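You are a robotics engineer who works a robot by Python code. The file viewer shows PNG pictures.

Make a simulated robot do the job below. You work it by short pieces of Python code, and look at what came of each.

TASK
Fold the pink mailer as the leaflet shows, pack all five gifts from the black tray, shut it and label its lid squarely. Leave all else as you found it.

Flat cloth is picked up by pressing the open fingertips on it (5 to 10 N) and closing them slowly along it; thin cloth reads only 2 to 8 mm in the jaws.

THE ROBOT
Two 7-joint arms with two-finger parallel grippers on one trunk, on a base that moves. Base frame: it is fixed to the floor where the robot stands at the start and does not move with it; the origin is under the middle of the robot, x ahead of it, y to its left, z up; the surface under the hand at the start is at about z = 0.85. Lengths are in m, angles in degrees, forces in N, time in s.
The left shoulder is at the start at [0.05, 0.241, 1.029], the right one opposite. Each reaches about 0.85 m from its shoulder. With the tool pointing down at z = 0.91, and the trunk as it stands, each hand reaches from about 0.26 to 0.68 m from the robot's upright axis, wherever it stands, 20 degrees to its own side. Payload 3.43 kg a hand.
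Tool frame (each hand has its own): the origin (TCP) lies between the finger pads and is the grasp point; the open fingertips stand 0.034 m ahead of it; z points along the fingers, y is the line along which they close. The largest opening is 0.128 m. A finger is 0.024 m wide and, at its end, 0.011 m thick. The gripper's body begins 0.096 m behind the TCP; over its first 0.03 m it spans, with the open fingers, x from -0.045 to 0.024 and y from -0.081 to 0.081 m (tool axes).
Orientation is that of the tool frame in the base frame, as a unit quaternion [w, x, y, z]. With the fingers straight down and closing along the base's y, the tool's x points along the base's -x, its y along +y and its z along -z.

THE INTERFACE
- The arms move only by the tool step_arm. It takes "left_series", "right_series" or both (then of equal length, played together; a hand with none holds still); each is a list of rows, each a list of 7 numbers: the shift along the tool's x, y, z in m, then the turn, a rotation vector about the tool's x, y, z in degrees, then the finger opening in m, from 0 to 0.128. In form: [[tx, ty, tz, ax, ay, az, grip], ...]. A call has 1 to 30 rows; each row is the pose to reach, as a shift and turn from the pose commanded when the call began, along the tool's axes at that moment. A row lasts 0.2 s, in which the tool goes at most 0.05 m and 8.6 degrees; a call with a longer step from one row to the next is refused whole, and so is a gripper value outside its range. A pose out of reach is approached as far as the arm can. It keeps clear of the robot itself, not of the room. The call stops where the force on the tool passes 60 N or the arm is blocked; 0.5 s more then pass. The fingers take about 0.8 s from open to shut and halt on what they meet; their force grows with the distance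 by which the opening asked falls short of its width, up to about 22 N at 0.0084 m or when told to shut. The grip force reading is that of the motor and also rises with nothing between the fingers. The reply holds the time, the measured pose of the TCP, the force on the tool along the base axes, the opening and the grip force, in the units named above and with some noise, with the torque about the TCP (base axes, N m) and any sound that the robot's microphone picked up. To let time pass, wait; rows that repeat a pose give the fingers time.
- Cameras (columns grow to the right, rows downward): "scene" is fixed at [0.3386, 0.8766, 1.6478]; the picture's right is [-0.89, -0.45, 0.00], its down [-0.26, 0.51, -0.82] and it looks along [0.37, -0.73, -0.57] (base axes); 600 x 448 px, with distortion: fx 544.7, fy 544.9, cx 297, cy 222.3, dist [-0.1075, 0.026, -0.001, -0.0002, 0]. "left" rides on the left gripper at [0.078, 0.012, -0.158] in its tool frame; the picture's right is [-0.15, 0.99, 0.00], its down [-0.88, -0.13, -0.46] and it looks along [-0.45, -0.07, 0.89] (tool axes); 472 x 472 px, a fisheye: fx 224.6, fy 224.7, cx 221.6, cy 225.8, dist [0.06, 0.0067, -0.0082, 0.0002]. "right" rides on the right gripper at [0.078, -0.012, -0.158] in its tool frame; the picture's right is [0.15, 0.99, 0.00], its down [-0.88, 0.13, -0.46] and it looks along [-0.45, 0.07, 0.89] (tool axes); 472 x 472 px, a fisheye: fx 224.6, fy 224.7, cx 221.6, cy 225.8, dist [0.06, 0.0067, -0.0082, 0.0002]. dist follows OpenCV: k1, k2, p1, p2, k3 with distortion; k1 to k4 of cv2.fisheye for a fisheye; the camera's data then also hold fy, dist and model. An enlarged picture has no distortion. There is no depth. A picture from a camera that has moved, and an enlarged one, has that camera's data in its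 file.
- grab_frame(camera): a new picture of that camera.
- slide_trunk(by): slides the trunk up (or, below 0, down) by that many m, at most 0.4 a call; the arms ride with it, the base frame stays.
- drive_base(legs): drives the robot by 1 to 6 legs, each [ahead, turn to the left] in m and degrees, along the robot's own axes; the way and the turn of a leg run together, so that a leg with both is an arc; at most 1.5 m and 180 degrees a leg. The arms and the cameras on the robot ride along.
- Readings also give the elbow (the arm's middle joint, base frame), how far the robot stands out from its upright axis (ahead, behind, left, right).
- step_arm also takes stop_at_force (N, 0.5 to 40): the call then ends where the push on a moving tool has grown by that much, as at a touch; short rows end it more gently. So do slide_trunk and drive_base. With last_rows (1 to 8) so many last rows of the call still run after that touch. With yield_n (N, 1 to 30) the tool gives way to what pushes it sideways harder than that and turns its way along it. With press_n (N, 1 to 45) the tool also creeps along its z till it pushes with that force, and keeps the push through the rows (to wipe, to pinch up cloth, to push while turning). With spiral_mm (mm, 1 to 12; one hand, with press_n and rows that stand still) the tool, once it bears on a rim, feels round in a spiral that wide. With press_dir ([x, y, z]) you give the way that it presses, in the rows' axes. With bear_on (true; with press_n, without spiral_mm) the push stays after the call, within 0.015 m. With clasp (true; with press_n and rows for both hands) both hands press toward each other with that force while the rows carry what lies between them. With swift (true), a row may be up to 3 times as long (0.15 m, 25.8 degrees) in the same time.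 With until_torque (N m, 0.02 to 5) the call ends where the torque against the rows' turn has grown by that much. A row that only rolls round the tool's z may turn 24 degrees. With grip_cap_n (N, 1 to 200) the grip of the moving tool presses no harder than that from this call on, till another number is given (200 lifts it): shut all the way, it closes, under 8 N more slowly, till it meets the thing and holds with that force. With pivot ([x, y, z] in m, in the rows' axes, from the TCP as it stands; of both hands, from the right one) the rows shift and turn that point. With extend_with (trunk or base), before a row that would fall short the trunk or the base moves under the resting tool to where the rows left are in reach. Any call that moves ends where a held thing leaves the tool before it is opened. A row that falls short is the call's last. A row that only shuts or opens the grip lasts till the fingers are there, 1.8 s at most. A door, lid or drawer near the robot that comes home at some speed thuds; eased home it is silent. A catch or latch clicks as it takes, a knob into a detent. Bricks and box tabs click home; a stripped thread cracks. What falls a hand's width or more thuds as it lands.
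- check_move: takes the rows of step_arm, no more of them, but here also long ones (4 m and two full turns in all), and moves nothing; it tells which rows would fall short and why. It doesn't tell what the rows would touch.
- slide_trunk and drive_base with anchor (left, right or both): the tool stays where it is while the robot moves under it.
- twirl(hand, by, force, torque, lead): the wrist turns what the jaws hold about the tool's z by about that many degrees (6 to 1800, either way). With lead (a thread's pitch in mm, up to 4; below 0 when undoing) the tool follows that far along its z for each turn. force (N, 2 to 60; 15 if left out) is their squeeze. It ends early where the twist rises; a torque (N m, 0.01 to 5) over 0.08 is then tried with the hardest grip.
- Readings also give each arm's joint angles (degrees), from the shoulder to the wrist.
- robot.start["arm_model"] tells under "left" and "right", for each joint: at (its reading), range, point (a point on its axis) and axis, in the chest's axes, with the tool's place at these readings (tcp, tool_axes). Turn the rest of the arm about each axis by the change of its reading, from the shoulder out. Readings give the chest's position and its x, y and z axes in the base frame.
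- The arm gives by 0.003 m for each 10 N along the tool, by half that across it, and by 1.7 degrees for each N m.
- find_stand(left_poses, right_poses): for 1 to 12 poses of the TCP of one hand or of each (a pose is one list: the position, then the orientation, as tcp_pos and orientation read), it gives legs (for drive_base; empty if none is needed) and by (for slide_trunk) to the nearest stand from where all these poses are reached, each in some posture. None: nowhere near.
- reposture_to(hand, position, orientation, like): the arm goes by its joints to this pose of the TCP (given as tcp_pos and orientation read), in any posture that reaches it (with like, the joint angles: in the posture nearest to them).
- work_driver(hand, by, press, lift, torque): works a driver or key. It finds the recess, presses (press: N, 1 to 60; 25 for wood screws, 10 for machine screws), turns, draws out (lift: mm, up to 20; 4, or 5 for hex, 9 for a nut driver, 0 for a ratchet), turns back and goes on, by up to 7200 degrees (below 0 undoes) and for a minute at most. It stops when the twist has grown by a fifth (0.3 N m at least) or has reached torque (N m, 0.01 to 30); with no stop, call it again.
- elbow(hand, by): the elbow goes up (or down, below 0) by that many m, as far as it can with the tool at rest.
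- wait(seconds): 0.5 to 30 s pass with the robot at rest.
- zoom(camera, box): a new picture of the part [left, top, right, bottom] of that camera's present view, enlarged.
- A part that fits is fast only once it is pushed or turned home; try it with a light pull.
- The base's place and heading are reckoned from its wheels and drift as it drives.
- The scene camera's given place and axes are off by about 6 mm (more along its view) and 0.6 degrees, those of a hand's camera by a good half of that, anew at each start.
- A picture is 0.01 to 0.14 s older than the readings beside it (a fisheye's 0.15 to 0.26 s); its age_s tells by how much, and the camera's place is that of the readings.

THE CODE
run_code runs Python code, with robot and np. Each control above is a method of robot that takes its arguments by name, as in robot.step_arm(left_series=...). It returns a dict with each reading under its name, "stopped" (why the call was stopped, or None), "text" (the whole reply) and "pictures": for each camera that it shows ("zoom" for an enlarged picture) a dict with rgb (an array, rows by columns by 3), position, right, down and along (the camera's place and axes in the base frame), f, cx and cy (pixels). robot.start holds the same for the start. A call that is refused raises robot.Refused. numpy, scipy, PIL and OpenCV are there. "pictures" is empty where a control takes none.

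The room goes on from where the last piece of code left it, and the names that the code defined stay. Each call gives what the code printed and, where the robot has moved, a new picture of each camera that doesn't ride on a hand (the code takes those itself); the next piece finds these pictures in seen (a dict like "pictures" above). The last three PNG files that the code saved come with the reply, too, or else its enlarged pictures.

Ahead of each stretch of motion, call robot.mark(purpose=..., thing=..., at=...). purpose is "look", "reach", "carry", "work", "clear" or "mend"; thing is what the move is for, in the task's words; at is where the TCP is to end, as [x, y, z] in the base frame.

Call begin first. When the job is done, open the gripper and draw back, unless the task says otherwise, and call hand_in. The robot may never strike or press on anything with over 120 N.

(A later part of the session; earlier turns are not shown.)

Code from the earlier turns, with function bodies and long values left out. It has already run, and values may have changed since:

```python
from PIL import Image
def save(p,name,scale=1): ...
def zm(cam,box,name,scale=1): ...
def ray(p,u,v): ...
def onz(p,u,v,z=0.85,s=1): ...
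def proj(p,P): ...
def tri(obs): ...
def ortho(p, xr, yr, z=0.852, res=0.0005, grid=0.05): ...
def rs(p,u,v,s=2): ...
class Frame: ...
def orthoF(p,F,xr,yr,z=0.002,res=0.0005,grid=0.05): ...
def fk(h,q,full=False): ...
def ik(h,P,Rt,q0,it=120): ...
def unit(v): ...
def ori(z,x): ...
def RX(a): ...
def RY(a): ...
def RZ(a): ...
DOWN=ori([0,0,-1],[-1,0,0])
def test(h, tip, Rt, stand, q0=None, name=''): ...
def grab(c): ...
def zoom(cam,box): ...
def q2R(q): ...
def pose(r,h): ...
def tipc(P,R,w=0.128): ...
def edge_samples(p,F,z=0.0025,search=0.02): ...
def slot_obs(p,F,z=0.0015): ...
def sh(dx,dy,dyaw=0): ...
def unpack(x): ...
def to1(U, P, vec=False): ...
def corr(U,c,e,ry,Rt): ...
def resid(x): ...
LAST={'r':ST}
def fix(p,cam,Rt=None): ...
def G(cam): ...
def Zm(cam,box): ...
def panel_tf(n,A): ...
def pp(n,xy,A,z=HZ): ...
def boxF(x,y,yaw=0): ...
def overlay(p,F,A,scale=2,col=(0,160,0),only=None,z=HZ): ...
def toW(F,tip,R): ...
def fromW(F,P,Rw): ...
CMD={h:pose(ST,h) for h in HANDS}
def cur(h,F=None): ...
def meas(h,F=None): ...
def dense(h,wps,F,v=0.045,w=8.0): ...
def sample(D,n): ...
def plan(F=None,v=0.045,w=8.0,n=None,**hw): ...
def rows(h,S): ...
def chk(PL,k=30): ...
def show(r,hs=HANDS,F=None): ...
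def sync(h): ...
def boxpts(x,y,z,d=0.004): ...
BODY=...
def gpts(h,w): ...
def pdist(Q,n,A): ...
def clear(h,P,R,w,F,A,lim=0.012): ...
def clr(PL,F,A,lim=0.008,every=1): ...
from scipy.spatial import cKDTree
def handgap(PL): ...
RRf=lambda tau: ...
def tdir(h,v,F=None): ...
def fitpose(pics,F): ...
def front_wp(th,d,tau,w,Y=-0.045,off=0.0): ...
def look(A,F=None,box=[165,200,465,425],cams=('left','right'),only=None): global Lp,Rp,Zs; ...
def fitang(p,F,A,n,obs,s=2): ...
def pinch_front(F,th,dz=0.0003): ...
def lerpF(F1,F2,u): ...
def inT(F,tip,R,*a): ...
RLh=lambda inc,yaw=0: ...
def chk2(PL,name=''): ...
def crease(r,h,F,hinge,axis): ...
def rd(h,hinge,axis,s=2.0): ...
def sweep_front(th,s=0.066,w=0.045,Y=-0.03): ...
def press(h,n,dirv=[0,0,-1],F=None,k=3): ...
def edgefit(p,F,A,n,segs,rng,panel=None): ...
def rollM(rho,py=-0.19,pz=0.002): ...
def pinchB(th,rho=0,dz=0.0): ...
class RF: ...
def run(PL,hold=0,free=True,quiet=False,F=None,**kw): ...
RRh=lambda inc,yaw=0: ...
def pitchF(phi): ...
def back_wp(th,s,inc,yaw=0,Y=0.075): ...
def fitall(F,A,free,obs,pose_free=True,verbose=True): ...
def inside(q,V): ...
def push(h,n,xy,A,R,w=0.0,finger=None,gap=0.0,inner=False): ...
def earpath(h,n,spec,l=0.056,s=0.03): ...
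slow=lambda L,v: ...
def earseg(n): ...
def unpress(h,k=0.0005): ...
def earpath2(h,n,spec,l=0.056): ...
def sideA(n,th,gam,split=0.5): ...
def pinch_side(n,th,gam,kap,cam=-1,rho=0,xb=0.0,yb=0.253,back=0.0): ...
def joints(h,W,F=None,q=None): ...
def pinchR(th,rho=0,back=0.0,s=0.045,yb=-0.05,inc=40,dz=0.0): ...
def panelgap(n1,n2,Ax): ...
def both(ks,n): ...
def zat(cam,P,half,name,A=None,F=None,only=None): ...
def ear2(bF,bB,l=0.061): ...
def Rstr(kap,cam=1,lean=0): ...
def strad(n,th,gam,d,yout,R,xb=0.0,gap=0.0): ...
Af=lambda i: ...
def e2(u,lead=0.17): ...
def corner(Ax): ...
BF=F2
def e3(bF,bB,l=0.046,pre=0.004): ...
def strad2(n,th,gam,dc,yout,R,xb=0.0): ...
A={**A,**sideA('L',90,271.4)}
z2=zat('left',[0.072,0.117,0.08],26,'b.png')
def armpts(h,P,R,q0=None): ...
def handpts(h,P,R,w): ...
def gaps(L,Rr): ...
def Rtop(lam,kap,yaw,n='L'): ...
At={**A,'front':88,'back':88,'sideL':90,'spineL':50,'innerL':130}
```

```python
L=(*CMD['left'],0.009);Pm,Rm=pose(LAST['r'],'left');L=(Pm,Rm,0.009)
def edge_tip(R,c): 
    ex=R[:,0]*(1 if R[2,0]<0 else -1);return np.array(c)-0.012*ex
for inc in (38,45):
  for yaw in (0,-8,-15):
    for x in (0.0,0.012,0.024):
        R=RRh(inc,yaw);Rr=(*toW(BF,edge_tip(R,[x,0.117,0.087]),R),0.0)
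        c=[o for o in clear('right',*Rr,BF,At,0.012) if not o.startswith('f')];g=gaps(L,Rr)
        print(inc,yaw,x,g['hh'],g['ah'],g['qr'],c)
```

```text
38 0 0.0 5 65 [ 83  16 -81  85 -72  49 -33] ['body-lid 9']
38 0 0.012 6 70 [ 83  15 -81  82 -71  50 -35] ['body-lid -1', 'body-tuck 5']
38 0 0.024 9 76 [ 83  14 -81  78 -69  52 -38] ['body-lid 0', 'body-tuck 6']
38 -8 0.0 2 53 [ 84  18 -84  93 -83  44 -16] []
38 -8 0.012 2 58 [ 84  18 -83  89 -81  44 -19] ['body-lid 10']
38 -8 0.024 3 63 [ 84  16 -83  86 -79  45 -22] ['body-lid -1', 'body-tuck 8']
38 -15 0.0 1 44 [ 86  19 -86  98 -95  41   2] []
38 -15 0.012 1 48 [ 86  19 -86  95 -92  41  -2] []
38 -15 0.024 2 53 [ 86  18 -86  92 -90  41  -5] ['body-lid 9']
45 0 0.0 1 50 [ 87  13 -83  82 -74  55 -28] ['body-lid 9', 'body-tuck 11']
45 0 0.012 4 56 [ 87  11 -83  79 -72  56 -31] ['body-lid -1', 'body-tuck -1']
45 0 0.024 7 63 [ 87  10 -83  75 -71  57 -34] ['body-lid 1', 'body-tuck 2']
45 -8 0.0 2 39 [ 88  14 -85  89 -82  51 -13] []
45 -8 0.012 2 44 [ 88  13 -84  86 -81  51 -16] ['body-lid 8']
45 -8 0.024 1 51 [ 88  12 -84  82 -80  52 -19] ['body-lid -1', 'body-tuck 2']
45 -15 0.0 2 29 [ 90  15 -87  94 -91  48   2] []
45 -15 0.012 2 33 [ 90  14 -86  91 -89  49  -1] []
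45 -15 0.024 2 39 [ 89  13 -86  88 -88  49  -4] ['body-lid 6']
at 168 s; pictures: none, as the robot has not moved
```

```python
def lowc(R,c):
    """tip centre such that the shut fingers' lowest end edge/corner is at c"""
    o=sum((-np.sign(R[2,k]) if abs(R[2,k])>0.12 else 0)*d*R[:,k] for k,d in ((0,0.012),(1,0.0105)));return np.array(c)-o
def part(L,Rr):
    gl=gpts('left',L[2]);gr=gpts('right',Rr[2]);o=[]
    for a in gl:
        tl=cKDTree(gl[a]@L[1].T+L[0])
        for b in gr: o.append((round(1000*tl.query(gr[b]@Rr[1].T+Rr[0])[0].min()),a,b))
    return sorted(o)[:2]
for kl in (25,34,42):
  L=(*toW(BF,[-0.003,0.1185,0.024],Rstr(kl,1,1.2)),0.009)
  for inc,yaw,roll,x in [(40,0,0,0.0),(45,0,0,0.0),(40,-4,0,0.008),(40,0,-90,0.02),(45,0,-90,0.02),(40,-8,-90,0.035),(45,-8,-90,0.035)]:
        R=RRh(inc,yaw)@RZ(roll);Rr=(*toW(BF,lowc(R,[x,0.117,0.087]),R),0.0)
        c=[o for o in clear('right',*Rr,BF,At,0.012) if not o.startswith('f')];g=gaps(L,Rr)
        print(kl,inc,yaw,roll,x,np.round(R[:,0],1),part(L,Rr),g['ah'],g['qr'],c)
```

```text
25 40 0 0 0.0 [0.  0.6 0.8] [(1, 'body', 'body'), (8, 'f+', 'f-')] 59 [ 84  15 -82  84 -73  51 -31] ['body-lid 9', 'body-tuck 12']
25 45 0 0 0.0 [0.  0.7 0.7] [(2, 'body', 'body'), (9, 'f+', 'f-')] 49 [ 87  13 -83  82 -74  55 -28] ['body-lid 9', 'body-tuck 11']
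25 40 -4 0 0.008 [0.  0.6 0.8] [(1, 'body', 'body'), (15, 'f-', 'f-')] 57 [ 85  16 -83  86 -76  49 -25] ['body-lid 8']
25 40 0 -90 0.02 [-1.  0.  0.] [(10, 'cam', 'body'), (25, 'f+', 'f-')] 75 [  79   12  -74   79  -78   58 -124] []
25 45 0 -90 0.02 [-1.  0.  0.] [(3, 'cam', 'body'), (25, 'f+', 'f-')] 70 [  83   10  -77   77  -77   60 -122] []
25 40 -8 -90 0.035 [-1.   0.1  0. ] [(7, 'cam', 'body'), (38, 'f-', 'f-')] 72 [  82   14  -78   82  -82   51 -113] []
25 45 -8 -90 0.035 [-1.   0.1  0. ] [(2, 'cam', 'body'), (38, 'f-', 'f-')] 58 [  85   11  -80   80  -82   55 -111] []
34 40 0 0 0.0 [0.  0.6 0.8] [(12, 'body', 'body'), (17, 'f+', 'f-')] 69 [ 84  15 -82  84 -73  51 -31] ['body-lid 9', 'body-tuck 12']
34 45 0 0 0.0 [0.  0.7 0.7] [(11, 'body', 'body'), (17, 'f+', 'f-')] 60 [ 87  13 -83  82 -74  55 -28] ['body-lid 9', 'body-tuck 11']
34 40 -4 0 0.008 [0.  0.6 0.8] [(11, 'body', 'body'), (24, 'f+', 'f-')] 67 [ 85  16 -83  86 -76  49 -25] ['body-lid 8']
34 40 0 -90 0.02 [-1.  0.  0.] [(15, 'cam', 'body'), (32, 'f+', 'f-')] 94 [  79   12  -74   79  -78   58 -124] []
34 45 0 -90 0.02 [-1.  0.  0.] [(11, 'cam', 'body'), (32, 'f+', 'f-')] 82 [  83   10  -77   77  -77   60 -122] []
34 40 -8 -90 0.035 [-1.   0.1  0. ] [(20, 'cam', 'body'), (45, 'f+', 'f-')] 79 [  82   14  -78   82  -82   51 -113] []
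34 45 -8 -90 0.035 [-1.   0.1  0. ] [(20, 'cam', 'body'), (45, 'f+', 'f-')] 67 [  85   11  -80   80  -82   55 -111] []
42 40 0 0 0.0 [0.  0.6 0.8] [(25, 'f+', 'f-'), (25, 'f-', 'f-')] 84 [ 84  15 -82  84 -73  51 -31] ['body-lid 9', 'body-tuck 12']
42 45 0 0 0.0 [0.  0.7 0.7] [(25, 'f+', 'f-'), (25, 'f-', 'f-')] 78 [ 87  13 -83  82 -74  55 -28] ['body-lid 9', 'body-tuck 11']
42 40 -4 0 0.008 [0.  0.6 0.8] [(29, 'body', 'body'), (30, 'f-', 'f-')] 83 [ 85  16 -83  86 -76  49 -25] ['body-lid 8']
42 40 0 -90 0.02 [-1.  0.  0.] [(38, 'f+', 'f-'), (38, 'f-', 'f-')] 107 [  79   12  -74   79  -78   58 -124] []
42 45 0 -90 0.02 [-1.  0.  0.] [(38, 'f+', 'f-'), (38, 'f-', 'f-')] 98 [  83   10  -77   77  -77   60 -122] []
42 40 -8 -90 0.035 [-1.   0.1  0. ] [(49, 'f-', 'f-'), (50, 'cam', 'body')] 93 [  82   14  -78   82  -82   51 -113] []
42 45 -8 -90 0.035 [-1.   0.1  0. ] [(49, 'f-', 'f-'), (50, 'cam', 'body')] 85 [  85   11  -80   80  -82   55 -111] []
at 168 s; pictures: none, as the robot has not moved
```

```python
tl,Rl=meas('left',BF);pv=np.array([-0.017,0,0.053]);Rr_=RY(-18)
tl2=pv+Rr_@(np.array([tl[0],0.1187,tl[2]])-pv);Rl2=Rstr(43,1,1.5);print(tl2)
PLl=plan(F=BF,w=6,left=[(tl2-[0,0,0.003],Rl2,0.0)])
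print(clear('left',*toW(BF,tl2,Rl2),0.009,BF,At,0.008))
Rt_=RRh(45,-3);tt=edge_tip(Rt_,[0.004,0.1175,0.0975])
PLr=plan(F=BF,right=[([0.001,-0.119,0.10],RRh(84),0.06),([-0.004,0.04,0.125],RRh(47,-2),0.0),(tt,Rt_,0.0,0.03)])
clr(PLr,BF,At,0.008)
L=(*toW(BF,tl2,Rl2),0.009)
for s in PLr['right']: print(part(L,s)[0],end=' ')
print(part(L,(*toW(BF,tt-[0,0.002,0.012],Rt_),0.0)));chk2(PLl);chk2(PLr)
```

```text
[0.0059 0.1187 0.0281]
['f+-earFL 3', 'f+-earBL 4', 'f+-sideL 6', 'f+-spineL 2', 'f+-innerL 0', 'f--earFL 2', 'f--earBL 3', 'f--sideL -1', 'f--spineL -1', 'f--innerL 4']
right 8 ['f+-spineL 7', 'f+-innerL 7', 'f--spineL 7', 'f--innerL 7']
(116, 'cam', 'cam') (113, 'body', 'f-') (86, 'body', 'f-') (63, 'body', 'f-') (50, 'body', 'f-') (48, 'body', 'f-') (43, 'f+', 'f-') (29, 'f+', 'f-') (26, 'f-', 'f-') [(18, 'f+', 'f-'), (19, 'f-', 'f-')]
 4 ['every row is in reach']
 9 ['every row is in reach']
at 168 s; pictures: scene
```

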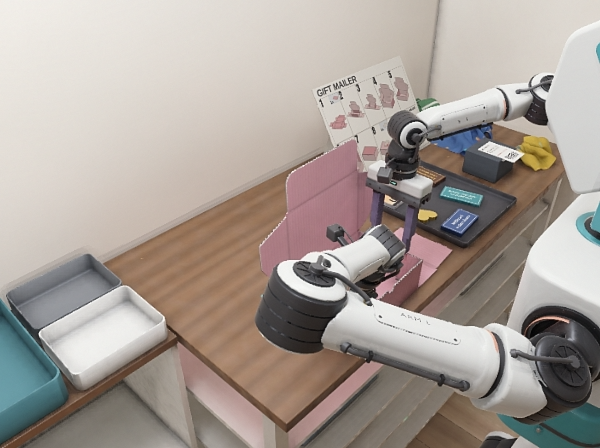

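```python
PLl=plan(F=BF,w=6,left=[([tl2[0],0.1187,0.0235],Rl2,0.0)])
robot.mark(purpose='work',thing='pink mailer: left inner wall held against the ears',at=[float(x) for x in PLl['left'][-1][0]])
r=run(PLl,F=BF,free=False)
robot.mark(purpose='reach',thing='pink mailer: top of the left wall',at=[float(x) for x in PLr['right'][-1][0]])
r=run(PLr,F=BF)
A=At
look(A,box=None)
z2=zat('left',[0.0,0.112,0.088],40,'b.png',A)
```

```text
left tip [0.0048 0.119  0.0238] err mm [-1.1  0.3  0.3] 0.7deg F [0.  3.6 0.6] w 0.0095 gf 9.6 q [ 114   39 -126  137 -136   74  111]
right tip [ 0.0037 -0.1204  0.0785] err mm [ 0.2 -0.2  3.3] 0.3deg F [-0.4 -0.8  8. ] w 0.067 gf 0.0 q [ 115   21 -110   88  -65   78  -32]
t 169.5 stopped: None ["left joints allow a turn about the tool's z of: [300.0, -110.0]"]
left tip [0.0056 0.1185 0.0243] err mm [-0.3 -0.2  0.8] 0.5deg F [0.6 1.6 1.5] w 0.0086 gf 8.4 q [ 114   39 -126  137 -136   74  111]
right tip [0.0042 0.1265 0.1061] err mm [-0.1  0.2  0. ] 0.3deg F [-0.4 -0.2 -0.6] w 0.0 gf 17.5 q [101  13 -99  84 -59  44 -29]
t 171.7 stopped: None ["right joints allow a turn about the tool's z of: [260.0, -150.0]"]
at 172 s; pictures: scene, l.png, r.png, b.png
```

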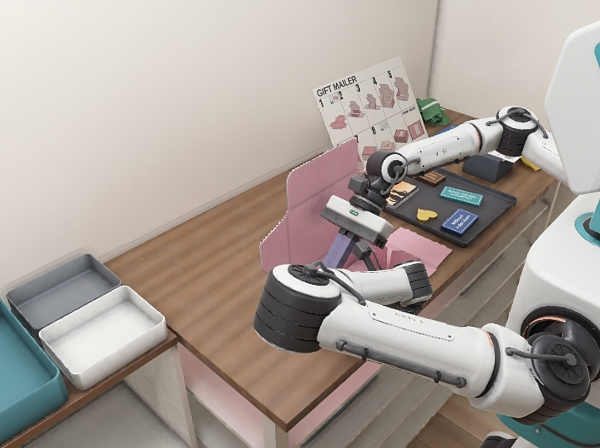

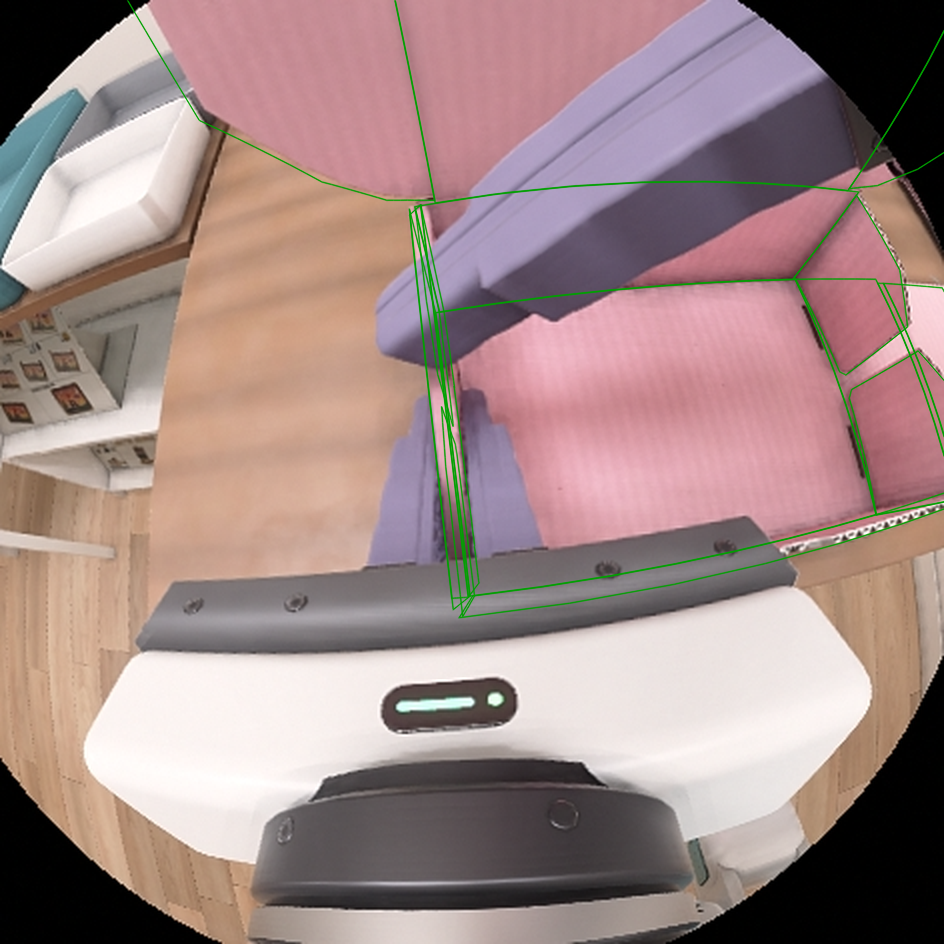

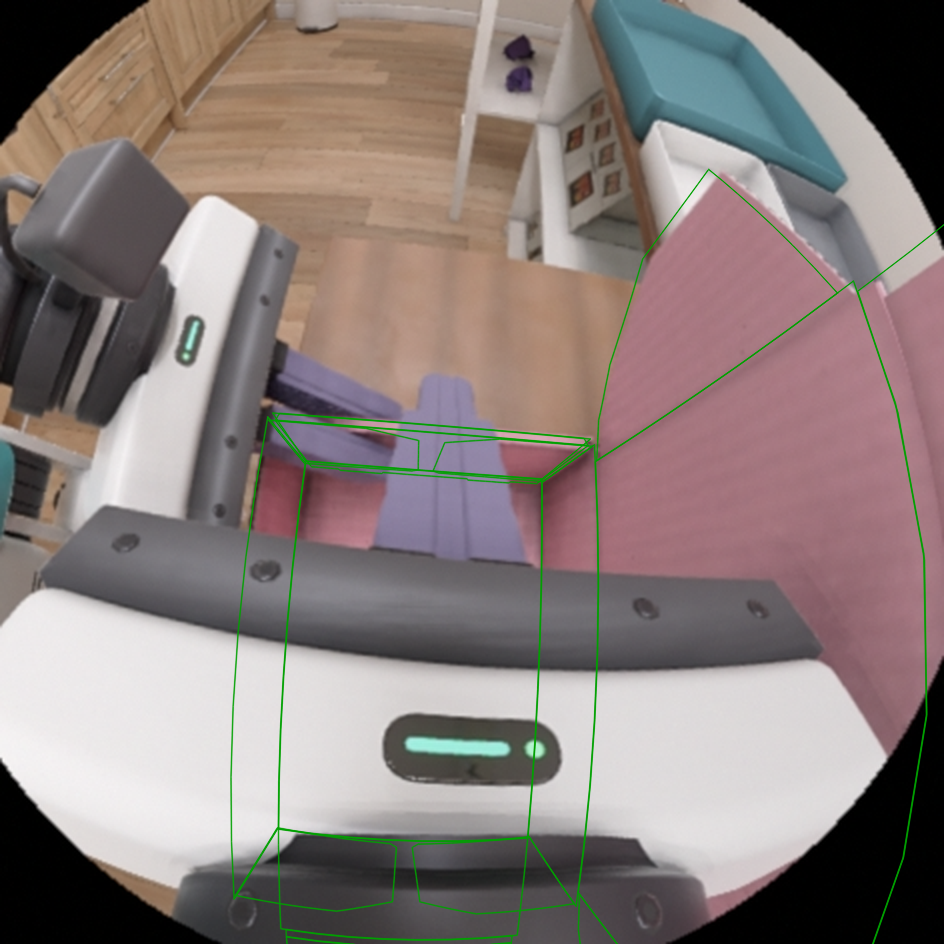

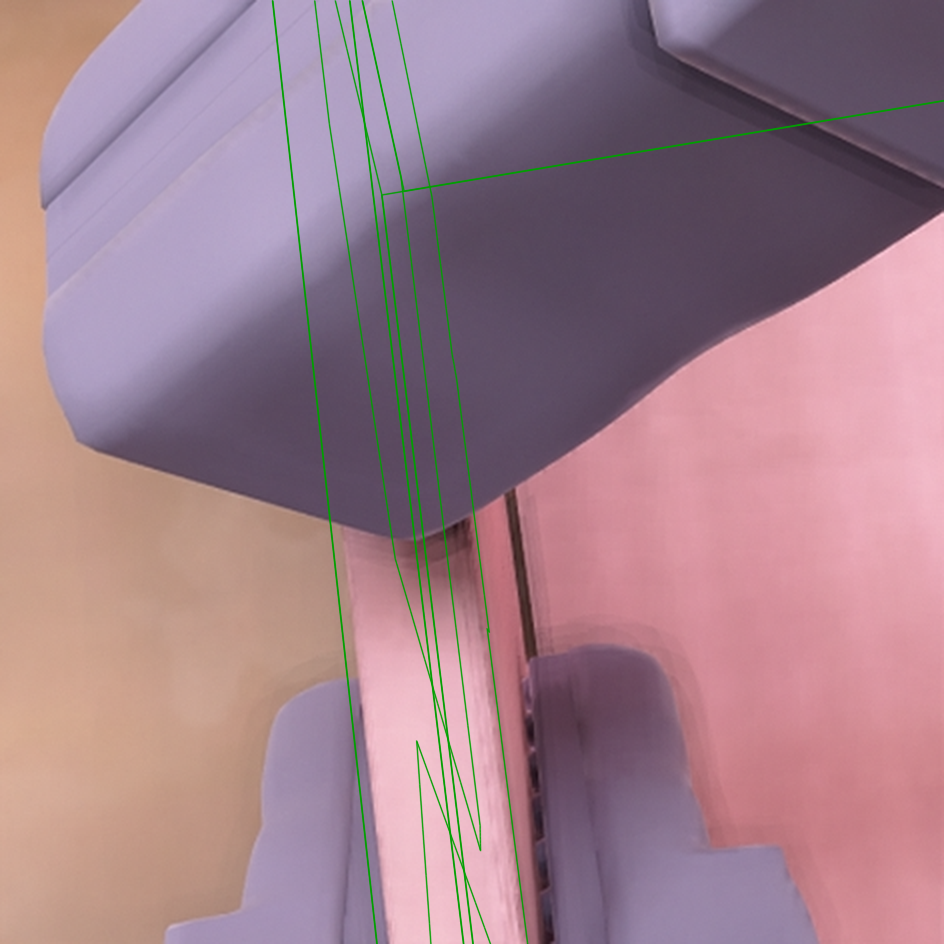

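```python
W=[(edge_tip(Rt_,[0.004,0.1158,0.0905]),Rt_,0.0,0.006),(edge_tip(Rt_,[0.004,0.1142,0.072]),Rt_,0.0,0.003)]
PL=plan(F=BF,right=W)
robot.mark(purpose='work',thing='pink mailer: press the left wall top down',at=[float(x) for x in PL['right'][-1][0]])
r=run(PL,F=BF,free=False,stop_at_force=32)
z1=zat('left',[0.0,0.112,0.088],40,'a.png')
z2=zat('right',[0.06,0.117,0.085],36,'b.png')
```

```text
left tip [0.0052 0.1184 0.0222] err mm [-0.7 -0.3 -1.3] 0.7deg F [ 0.2  1.4 -0.8] w 0.0095 gf 8.7 q [ 114   39 -126  137 -136   74  111]
right tip [0.0049 0.1228 0.0935] err mm [ 0.5  0.1 13. ] 1.4deg F [-3.1 -1.  21.9] w 0.0 gf 17.3 q [ 98  14 -99  85 -60  41 -30]
t 173.6 stopped: None ["right joints allow a turn about the tool's z of: [270.0, -150.0]"]
at 174 s; pictures: scene, a.png, b.png
```

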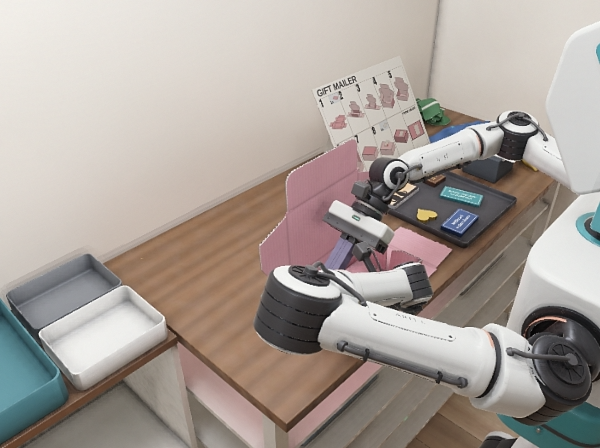

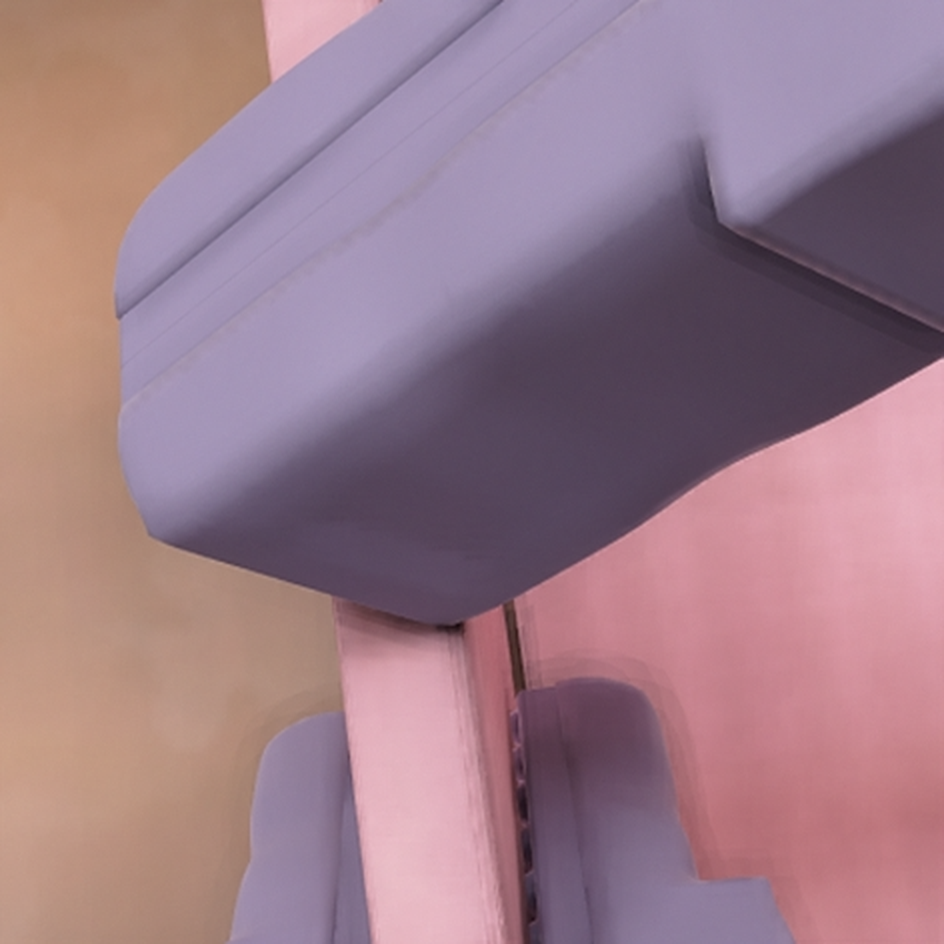

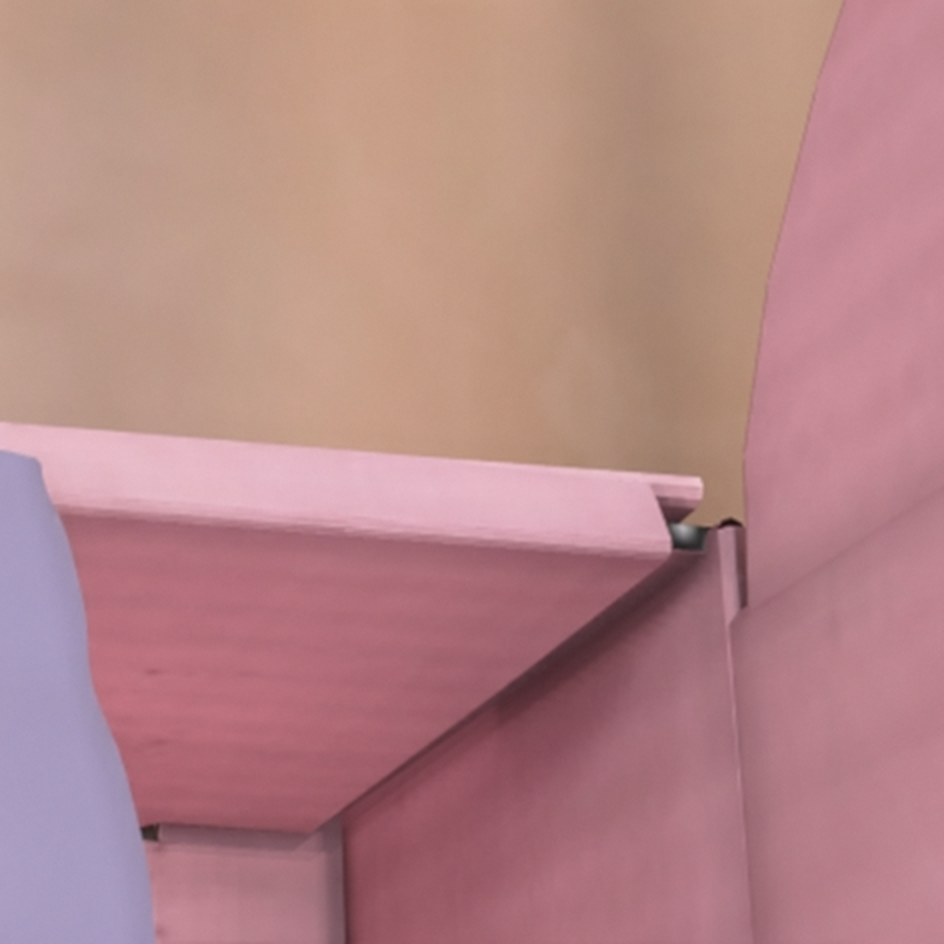

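```python
z1=zat('left',[0.075,0.117,0.086],18,'a.png')
z2=zat('right',[0.075,0.117,0.086],16,'b.png')
z3=zat('right',[0.06,0.116,0.004],16,'c.png')
for z in (z1,z2,z3): print(BF.l(z['position']),z['f'])
```

```text
[-0.071   0.1074  0.2229] 1760.8
[-0.0103  0.0353  0.2718] 1760.8
[-0.0103  0.0353  0.2718] 1760.8
at 174 s; pictures: a.png, b.png, c.png
```

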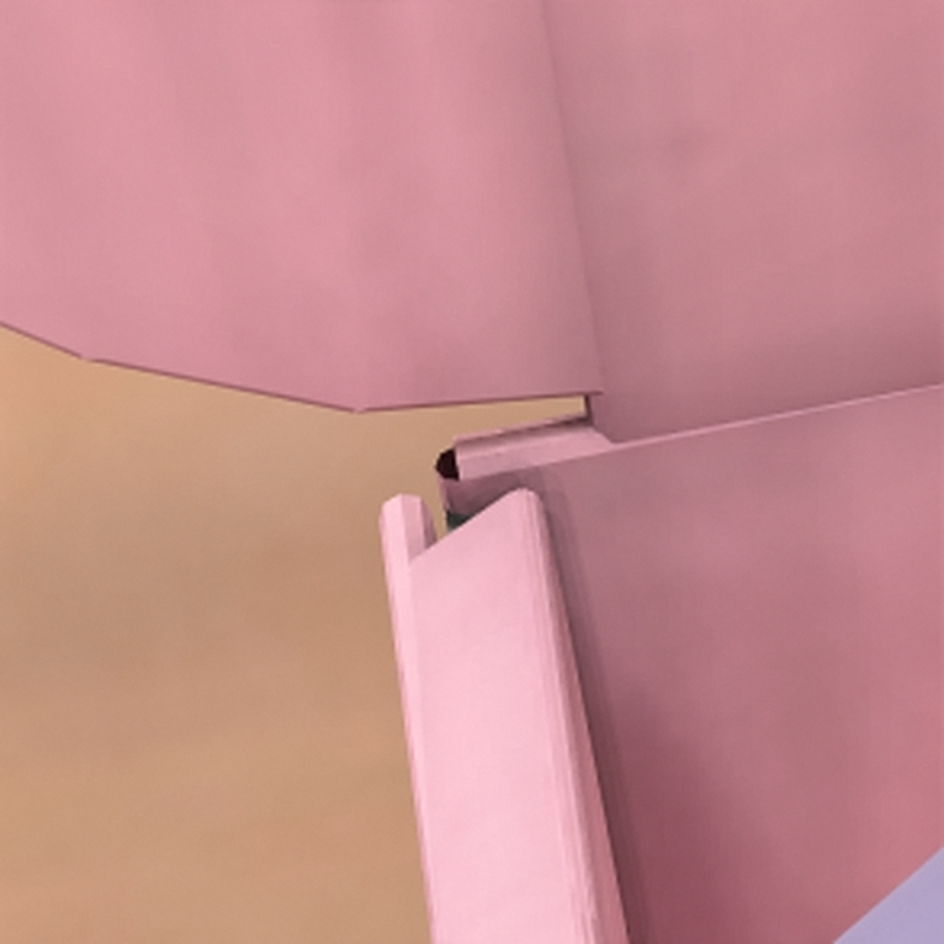

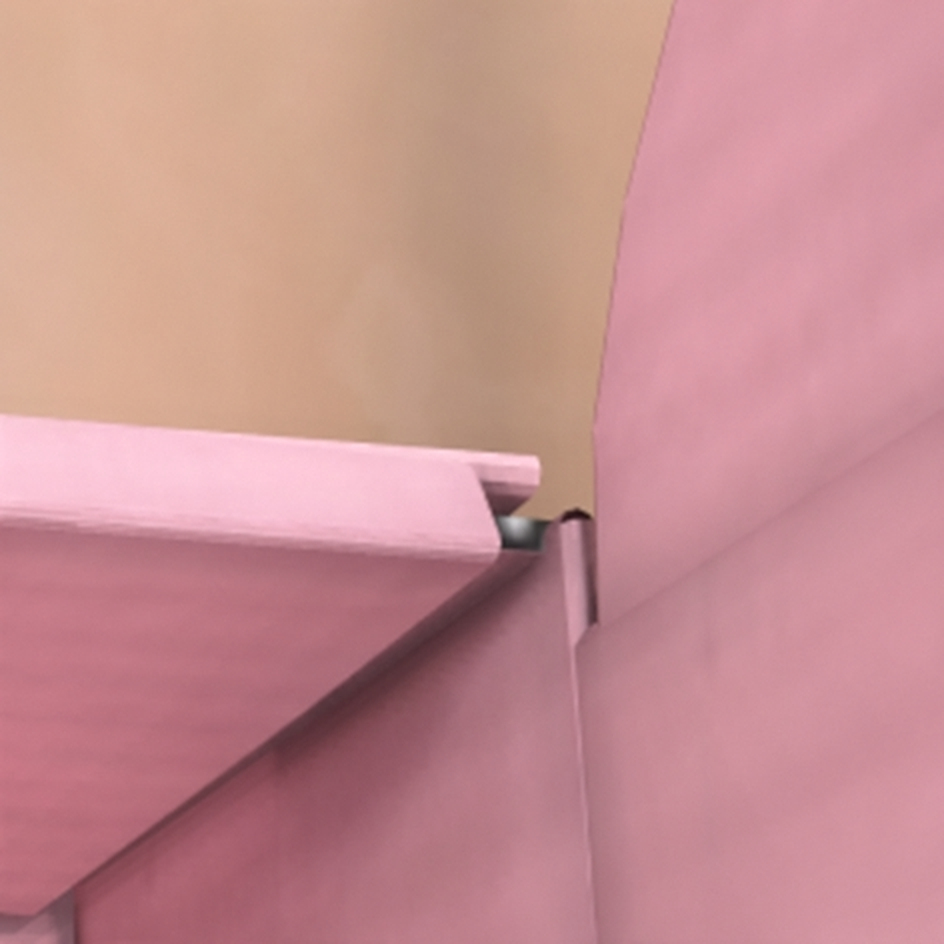

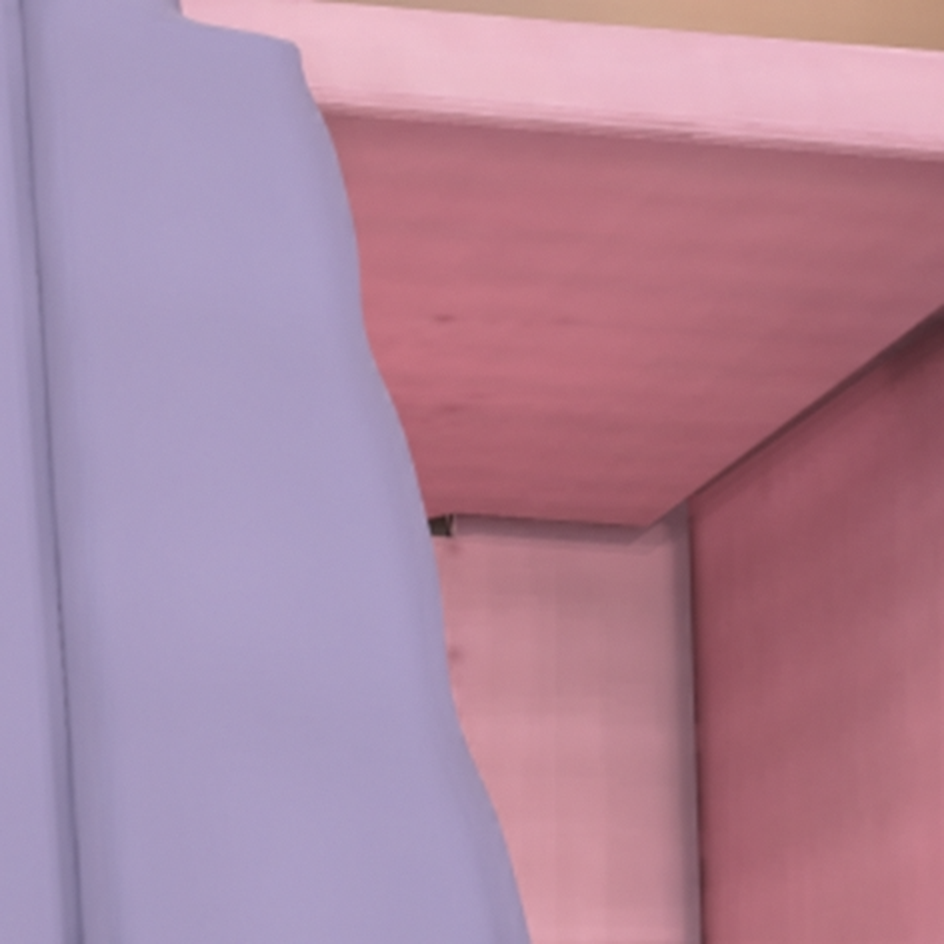

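```python
W=[(edge_tip(Rt_,[0.005,0.1132,0.061]),Rt_,0.0,0.002)]
PL=plan(F=BF,right=W)
robot.mark(purpose='work',thing='pink mailer: press the left wall top down',at=[float(x) for x in PL['right'][-1][0]])
r=run(PL,F=BF,free=False,stop_at_force=22)
z1=zat('left',[0.075,0.117,0.086],18,'a.png')
z2=zat('left',[0.0,0.112,0.088],40,'b.png')
z3=zat('right',[0.06,0.116,0.004],16,'c.png')
```

```text
left tip [0.0054 0.1183 0.0225] err mm [-0.5 -0.4 -1. ] 0.4deg F [ 2.5  2.  -1.5] w 0.0098 gf 9.7 q [ 114   38 -127  136 -138   74  112]
right tip [0.006  0.1203 0.0905] err mm [ 0.6 -1.4 21. ] 1.9deg F [-5.  -5.6 31.7] w 0.0 gf 17.1 q [ 97  15 -99  85 -60  40 -31]
t 175.3 stopped: None ["right joints allow a turn about the tool's z of: [270.0, -140.0]", 'heard: click, click']
at 176 s; pictures: scene, a.png, b.png, c.png
```

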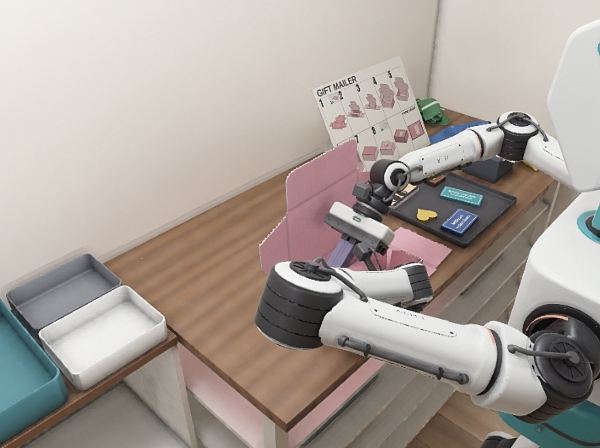

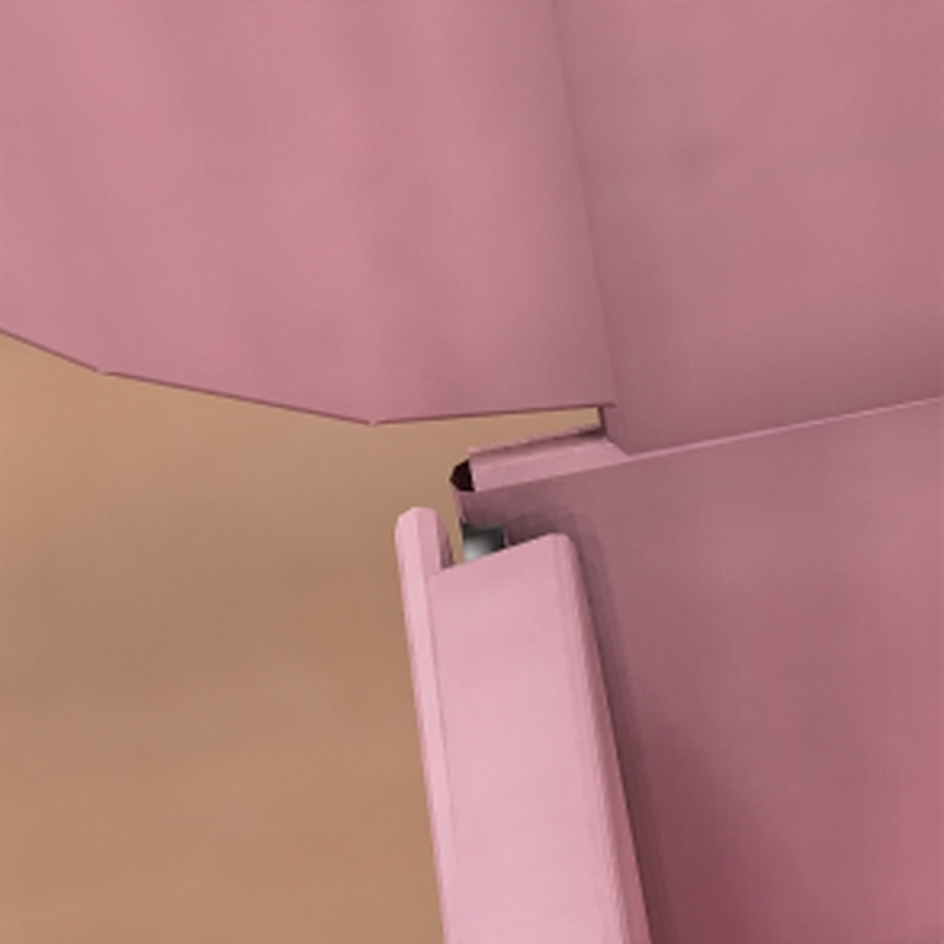

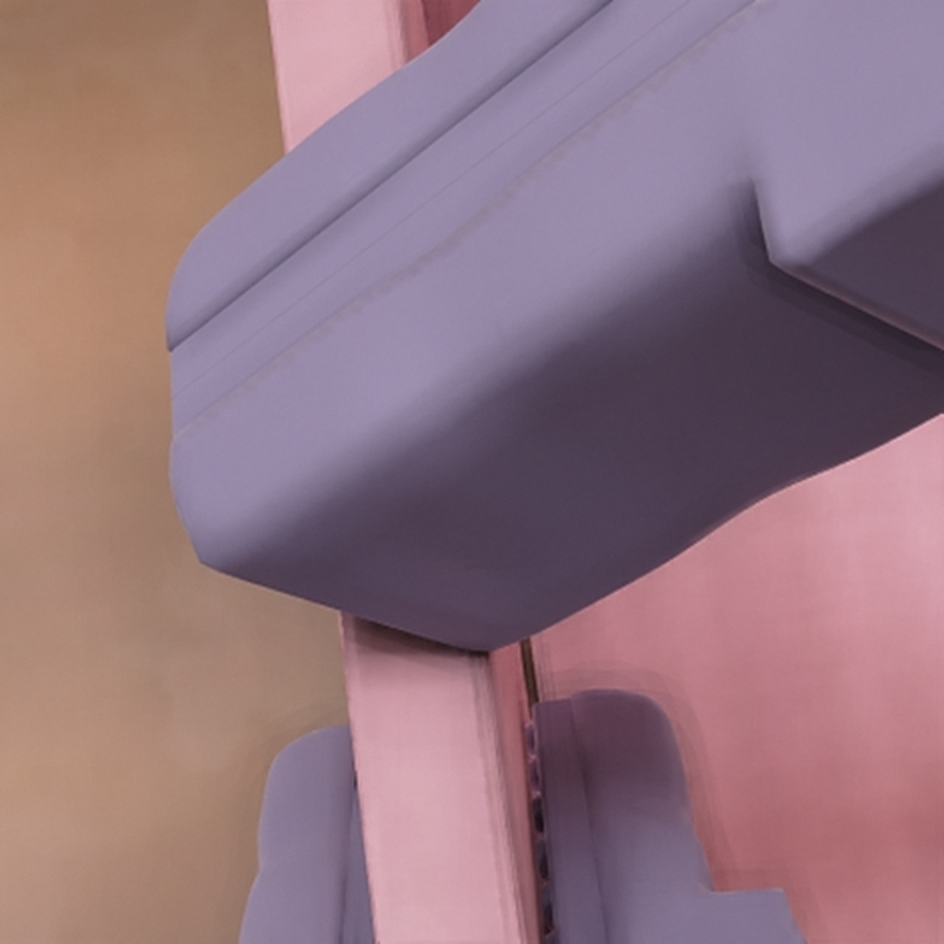

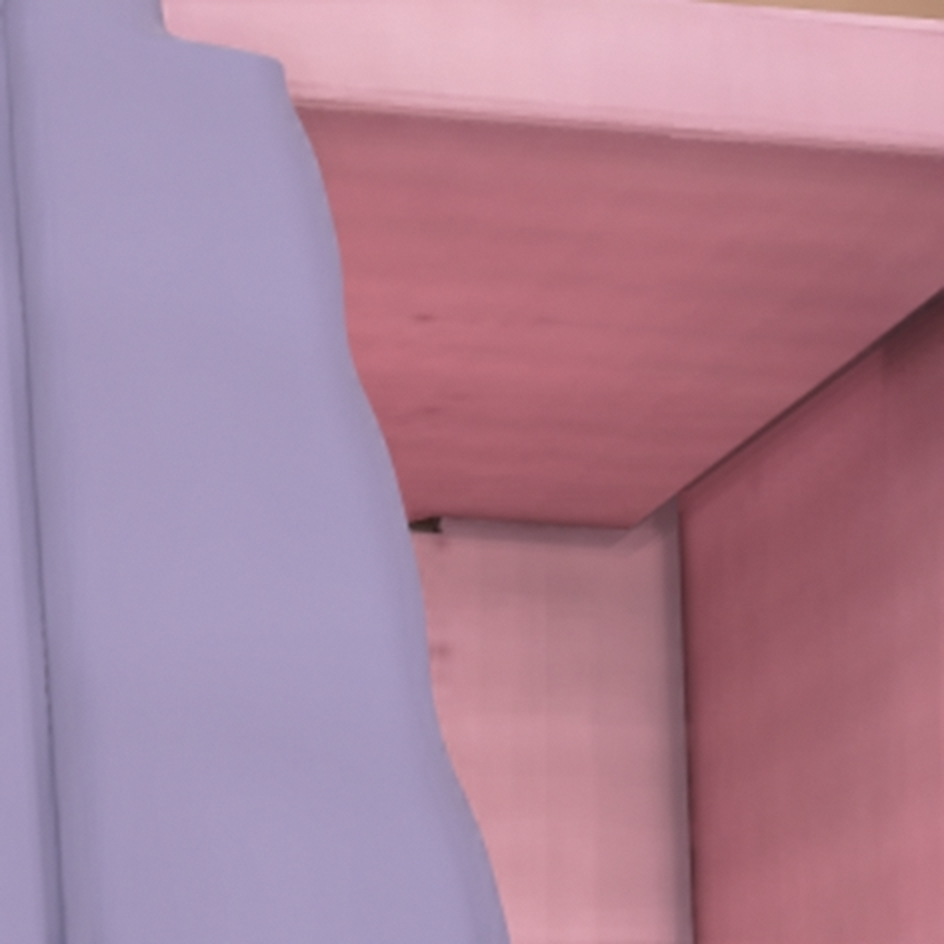

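```python
PL=plan(F=BF,right=[(edge_tip(Rt_,[0.005,0.1135,0.057]),Rt_,0.0,0.002)])
r=run(PL,F=BF,free=False,quiet=True);show(r,['right'],BF)
PL=plan(F=BF,right=[(edge_tip(Rt_,[0.004,0.115,0.092]),Rt_,0.0,0.012),([0.0,0.085,0.125],Rt_,0.0,0.03),([-0.01,-0.03,0.15],RRh(42,-8),0.02)])
CMD['right']=(toW(BF,edge_tip(Rt_,[0.005,0.1135,0.057]),Rt_))
PL=plan(F=BF,right=[(edge_tip(Rt_,[0.004,0.115,0.092]),Rt_,0.0,0.012),([0.0,0.085,0.125],Rt_,0.0,0.03),([-0.01,-0.03,0.15],RRh(42,-8),0.02)])
robot.mark(purpose='clear',thing='pink mailer: left wall',at=[float(x) for x in PL['right'][-1][0]])
r=run(PL,F=BF)
A={**A,'sideL':90,'spineL':80,'innerL':101.4,'front':86,'back':86}
look(A)
z3=zat('right',[0.0,0.116,0.04],60,'r.png')
```

```text
right tip [0.0051 0.1213 0.0892] err mm [-0.4 -0.7 23.7] 2.1deg F [-7.5 -8.8 36.5] w 0.0 gf 17.2 q [ 97  14 -99  85 -60  40 -32]
t 177.9 stopped: None ["right joints allow a turn about the tool's z of: [270.0, -140.0]"]
left tip [0.0056 0.118  0.0237] err mm [-0.3 -0.7  0.2] 0.4deg F [-0.1  0.3  0.2] w 0.0097 gf 9.1 q [ 114   38 -127  137 -137   74  113]
right tip [-0.0102 -0.0296  0.1507] err mm [-0.1  0.1  0.3] 0.1deg F [-0.5 -0.6 -1.2] w 0.0203 gf 0.1 q [103  43 -96 104 -56  47 -32]
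t 180.1 stopped: None ["right joints allow a turn about the tool's z of: [260.0, -150.0]"]
at 180 s; pictures: scene, l.png, s.png, r.png
```

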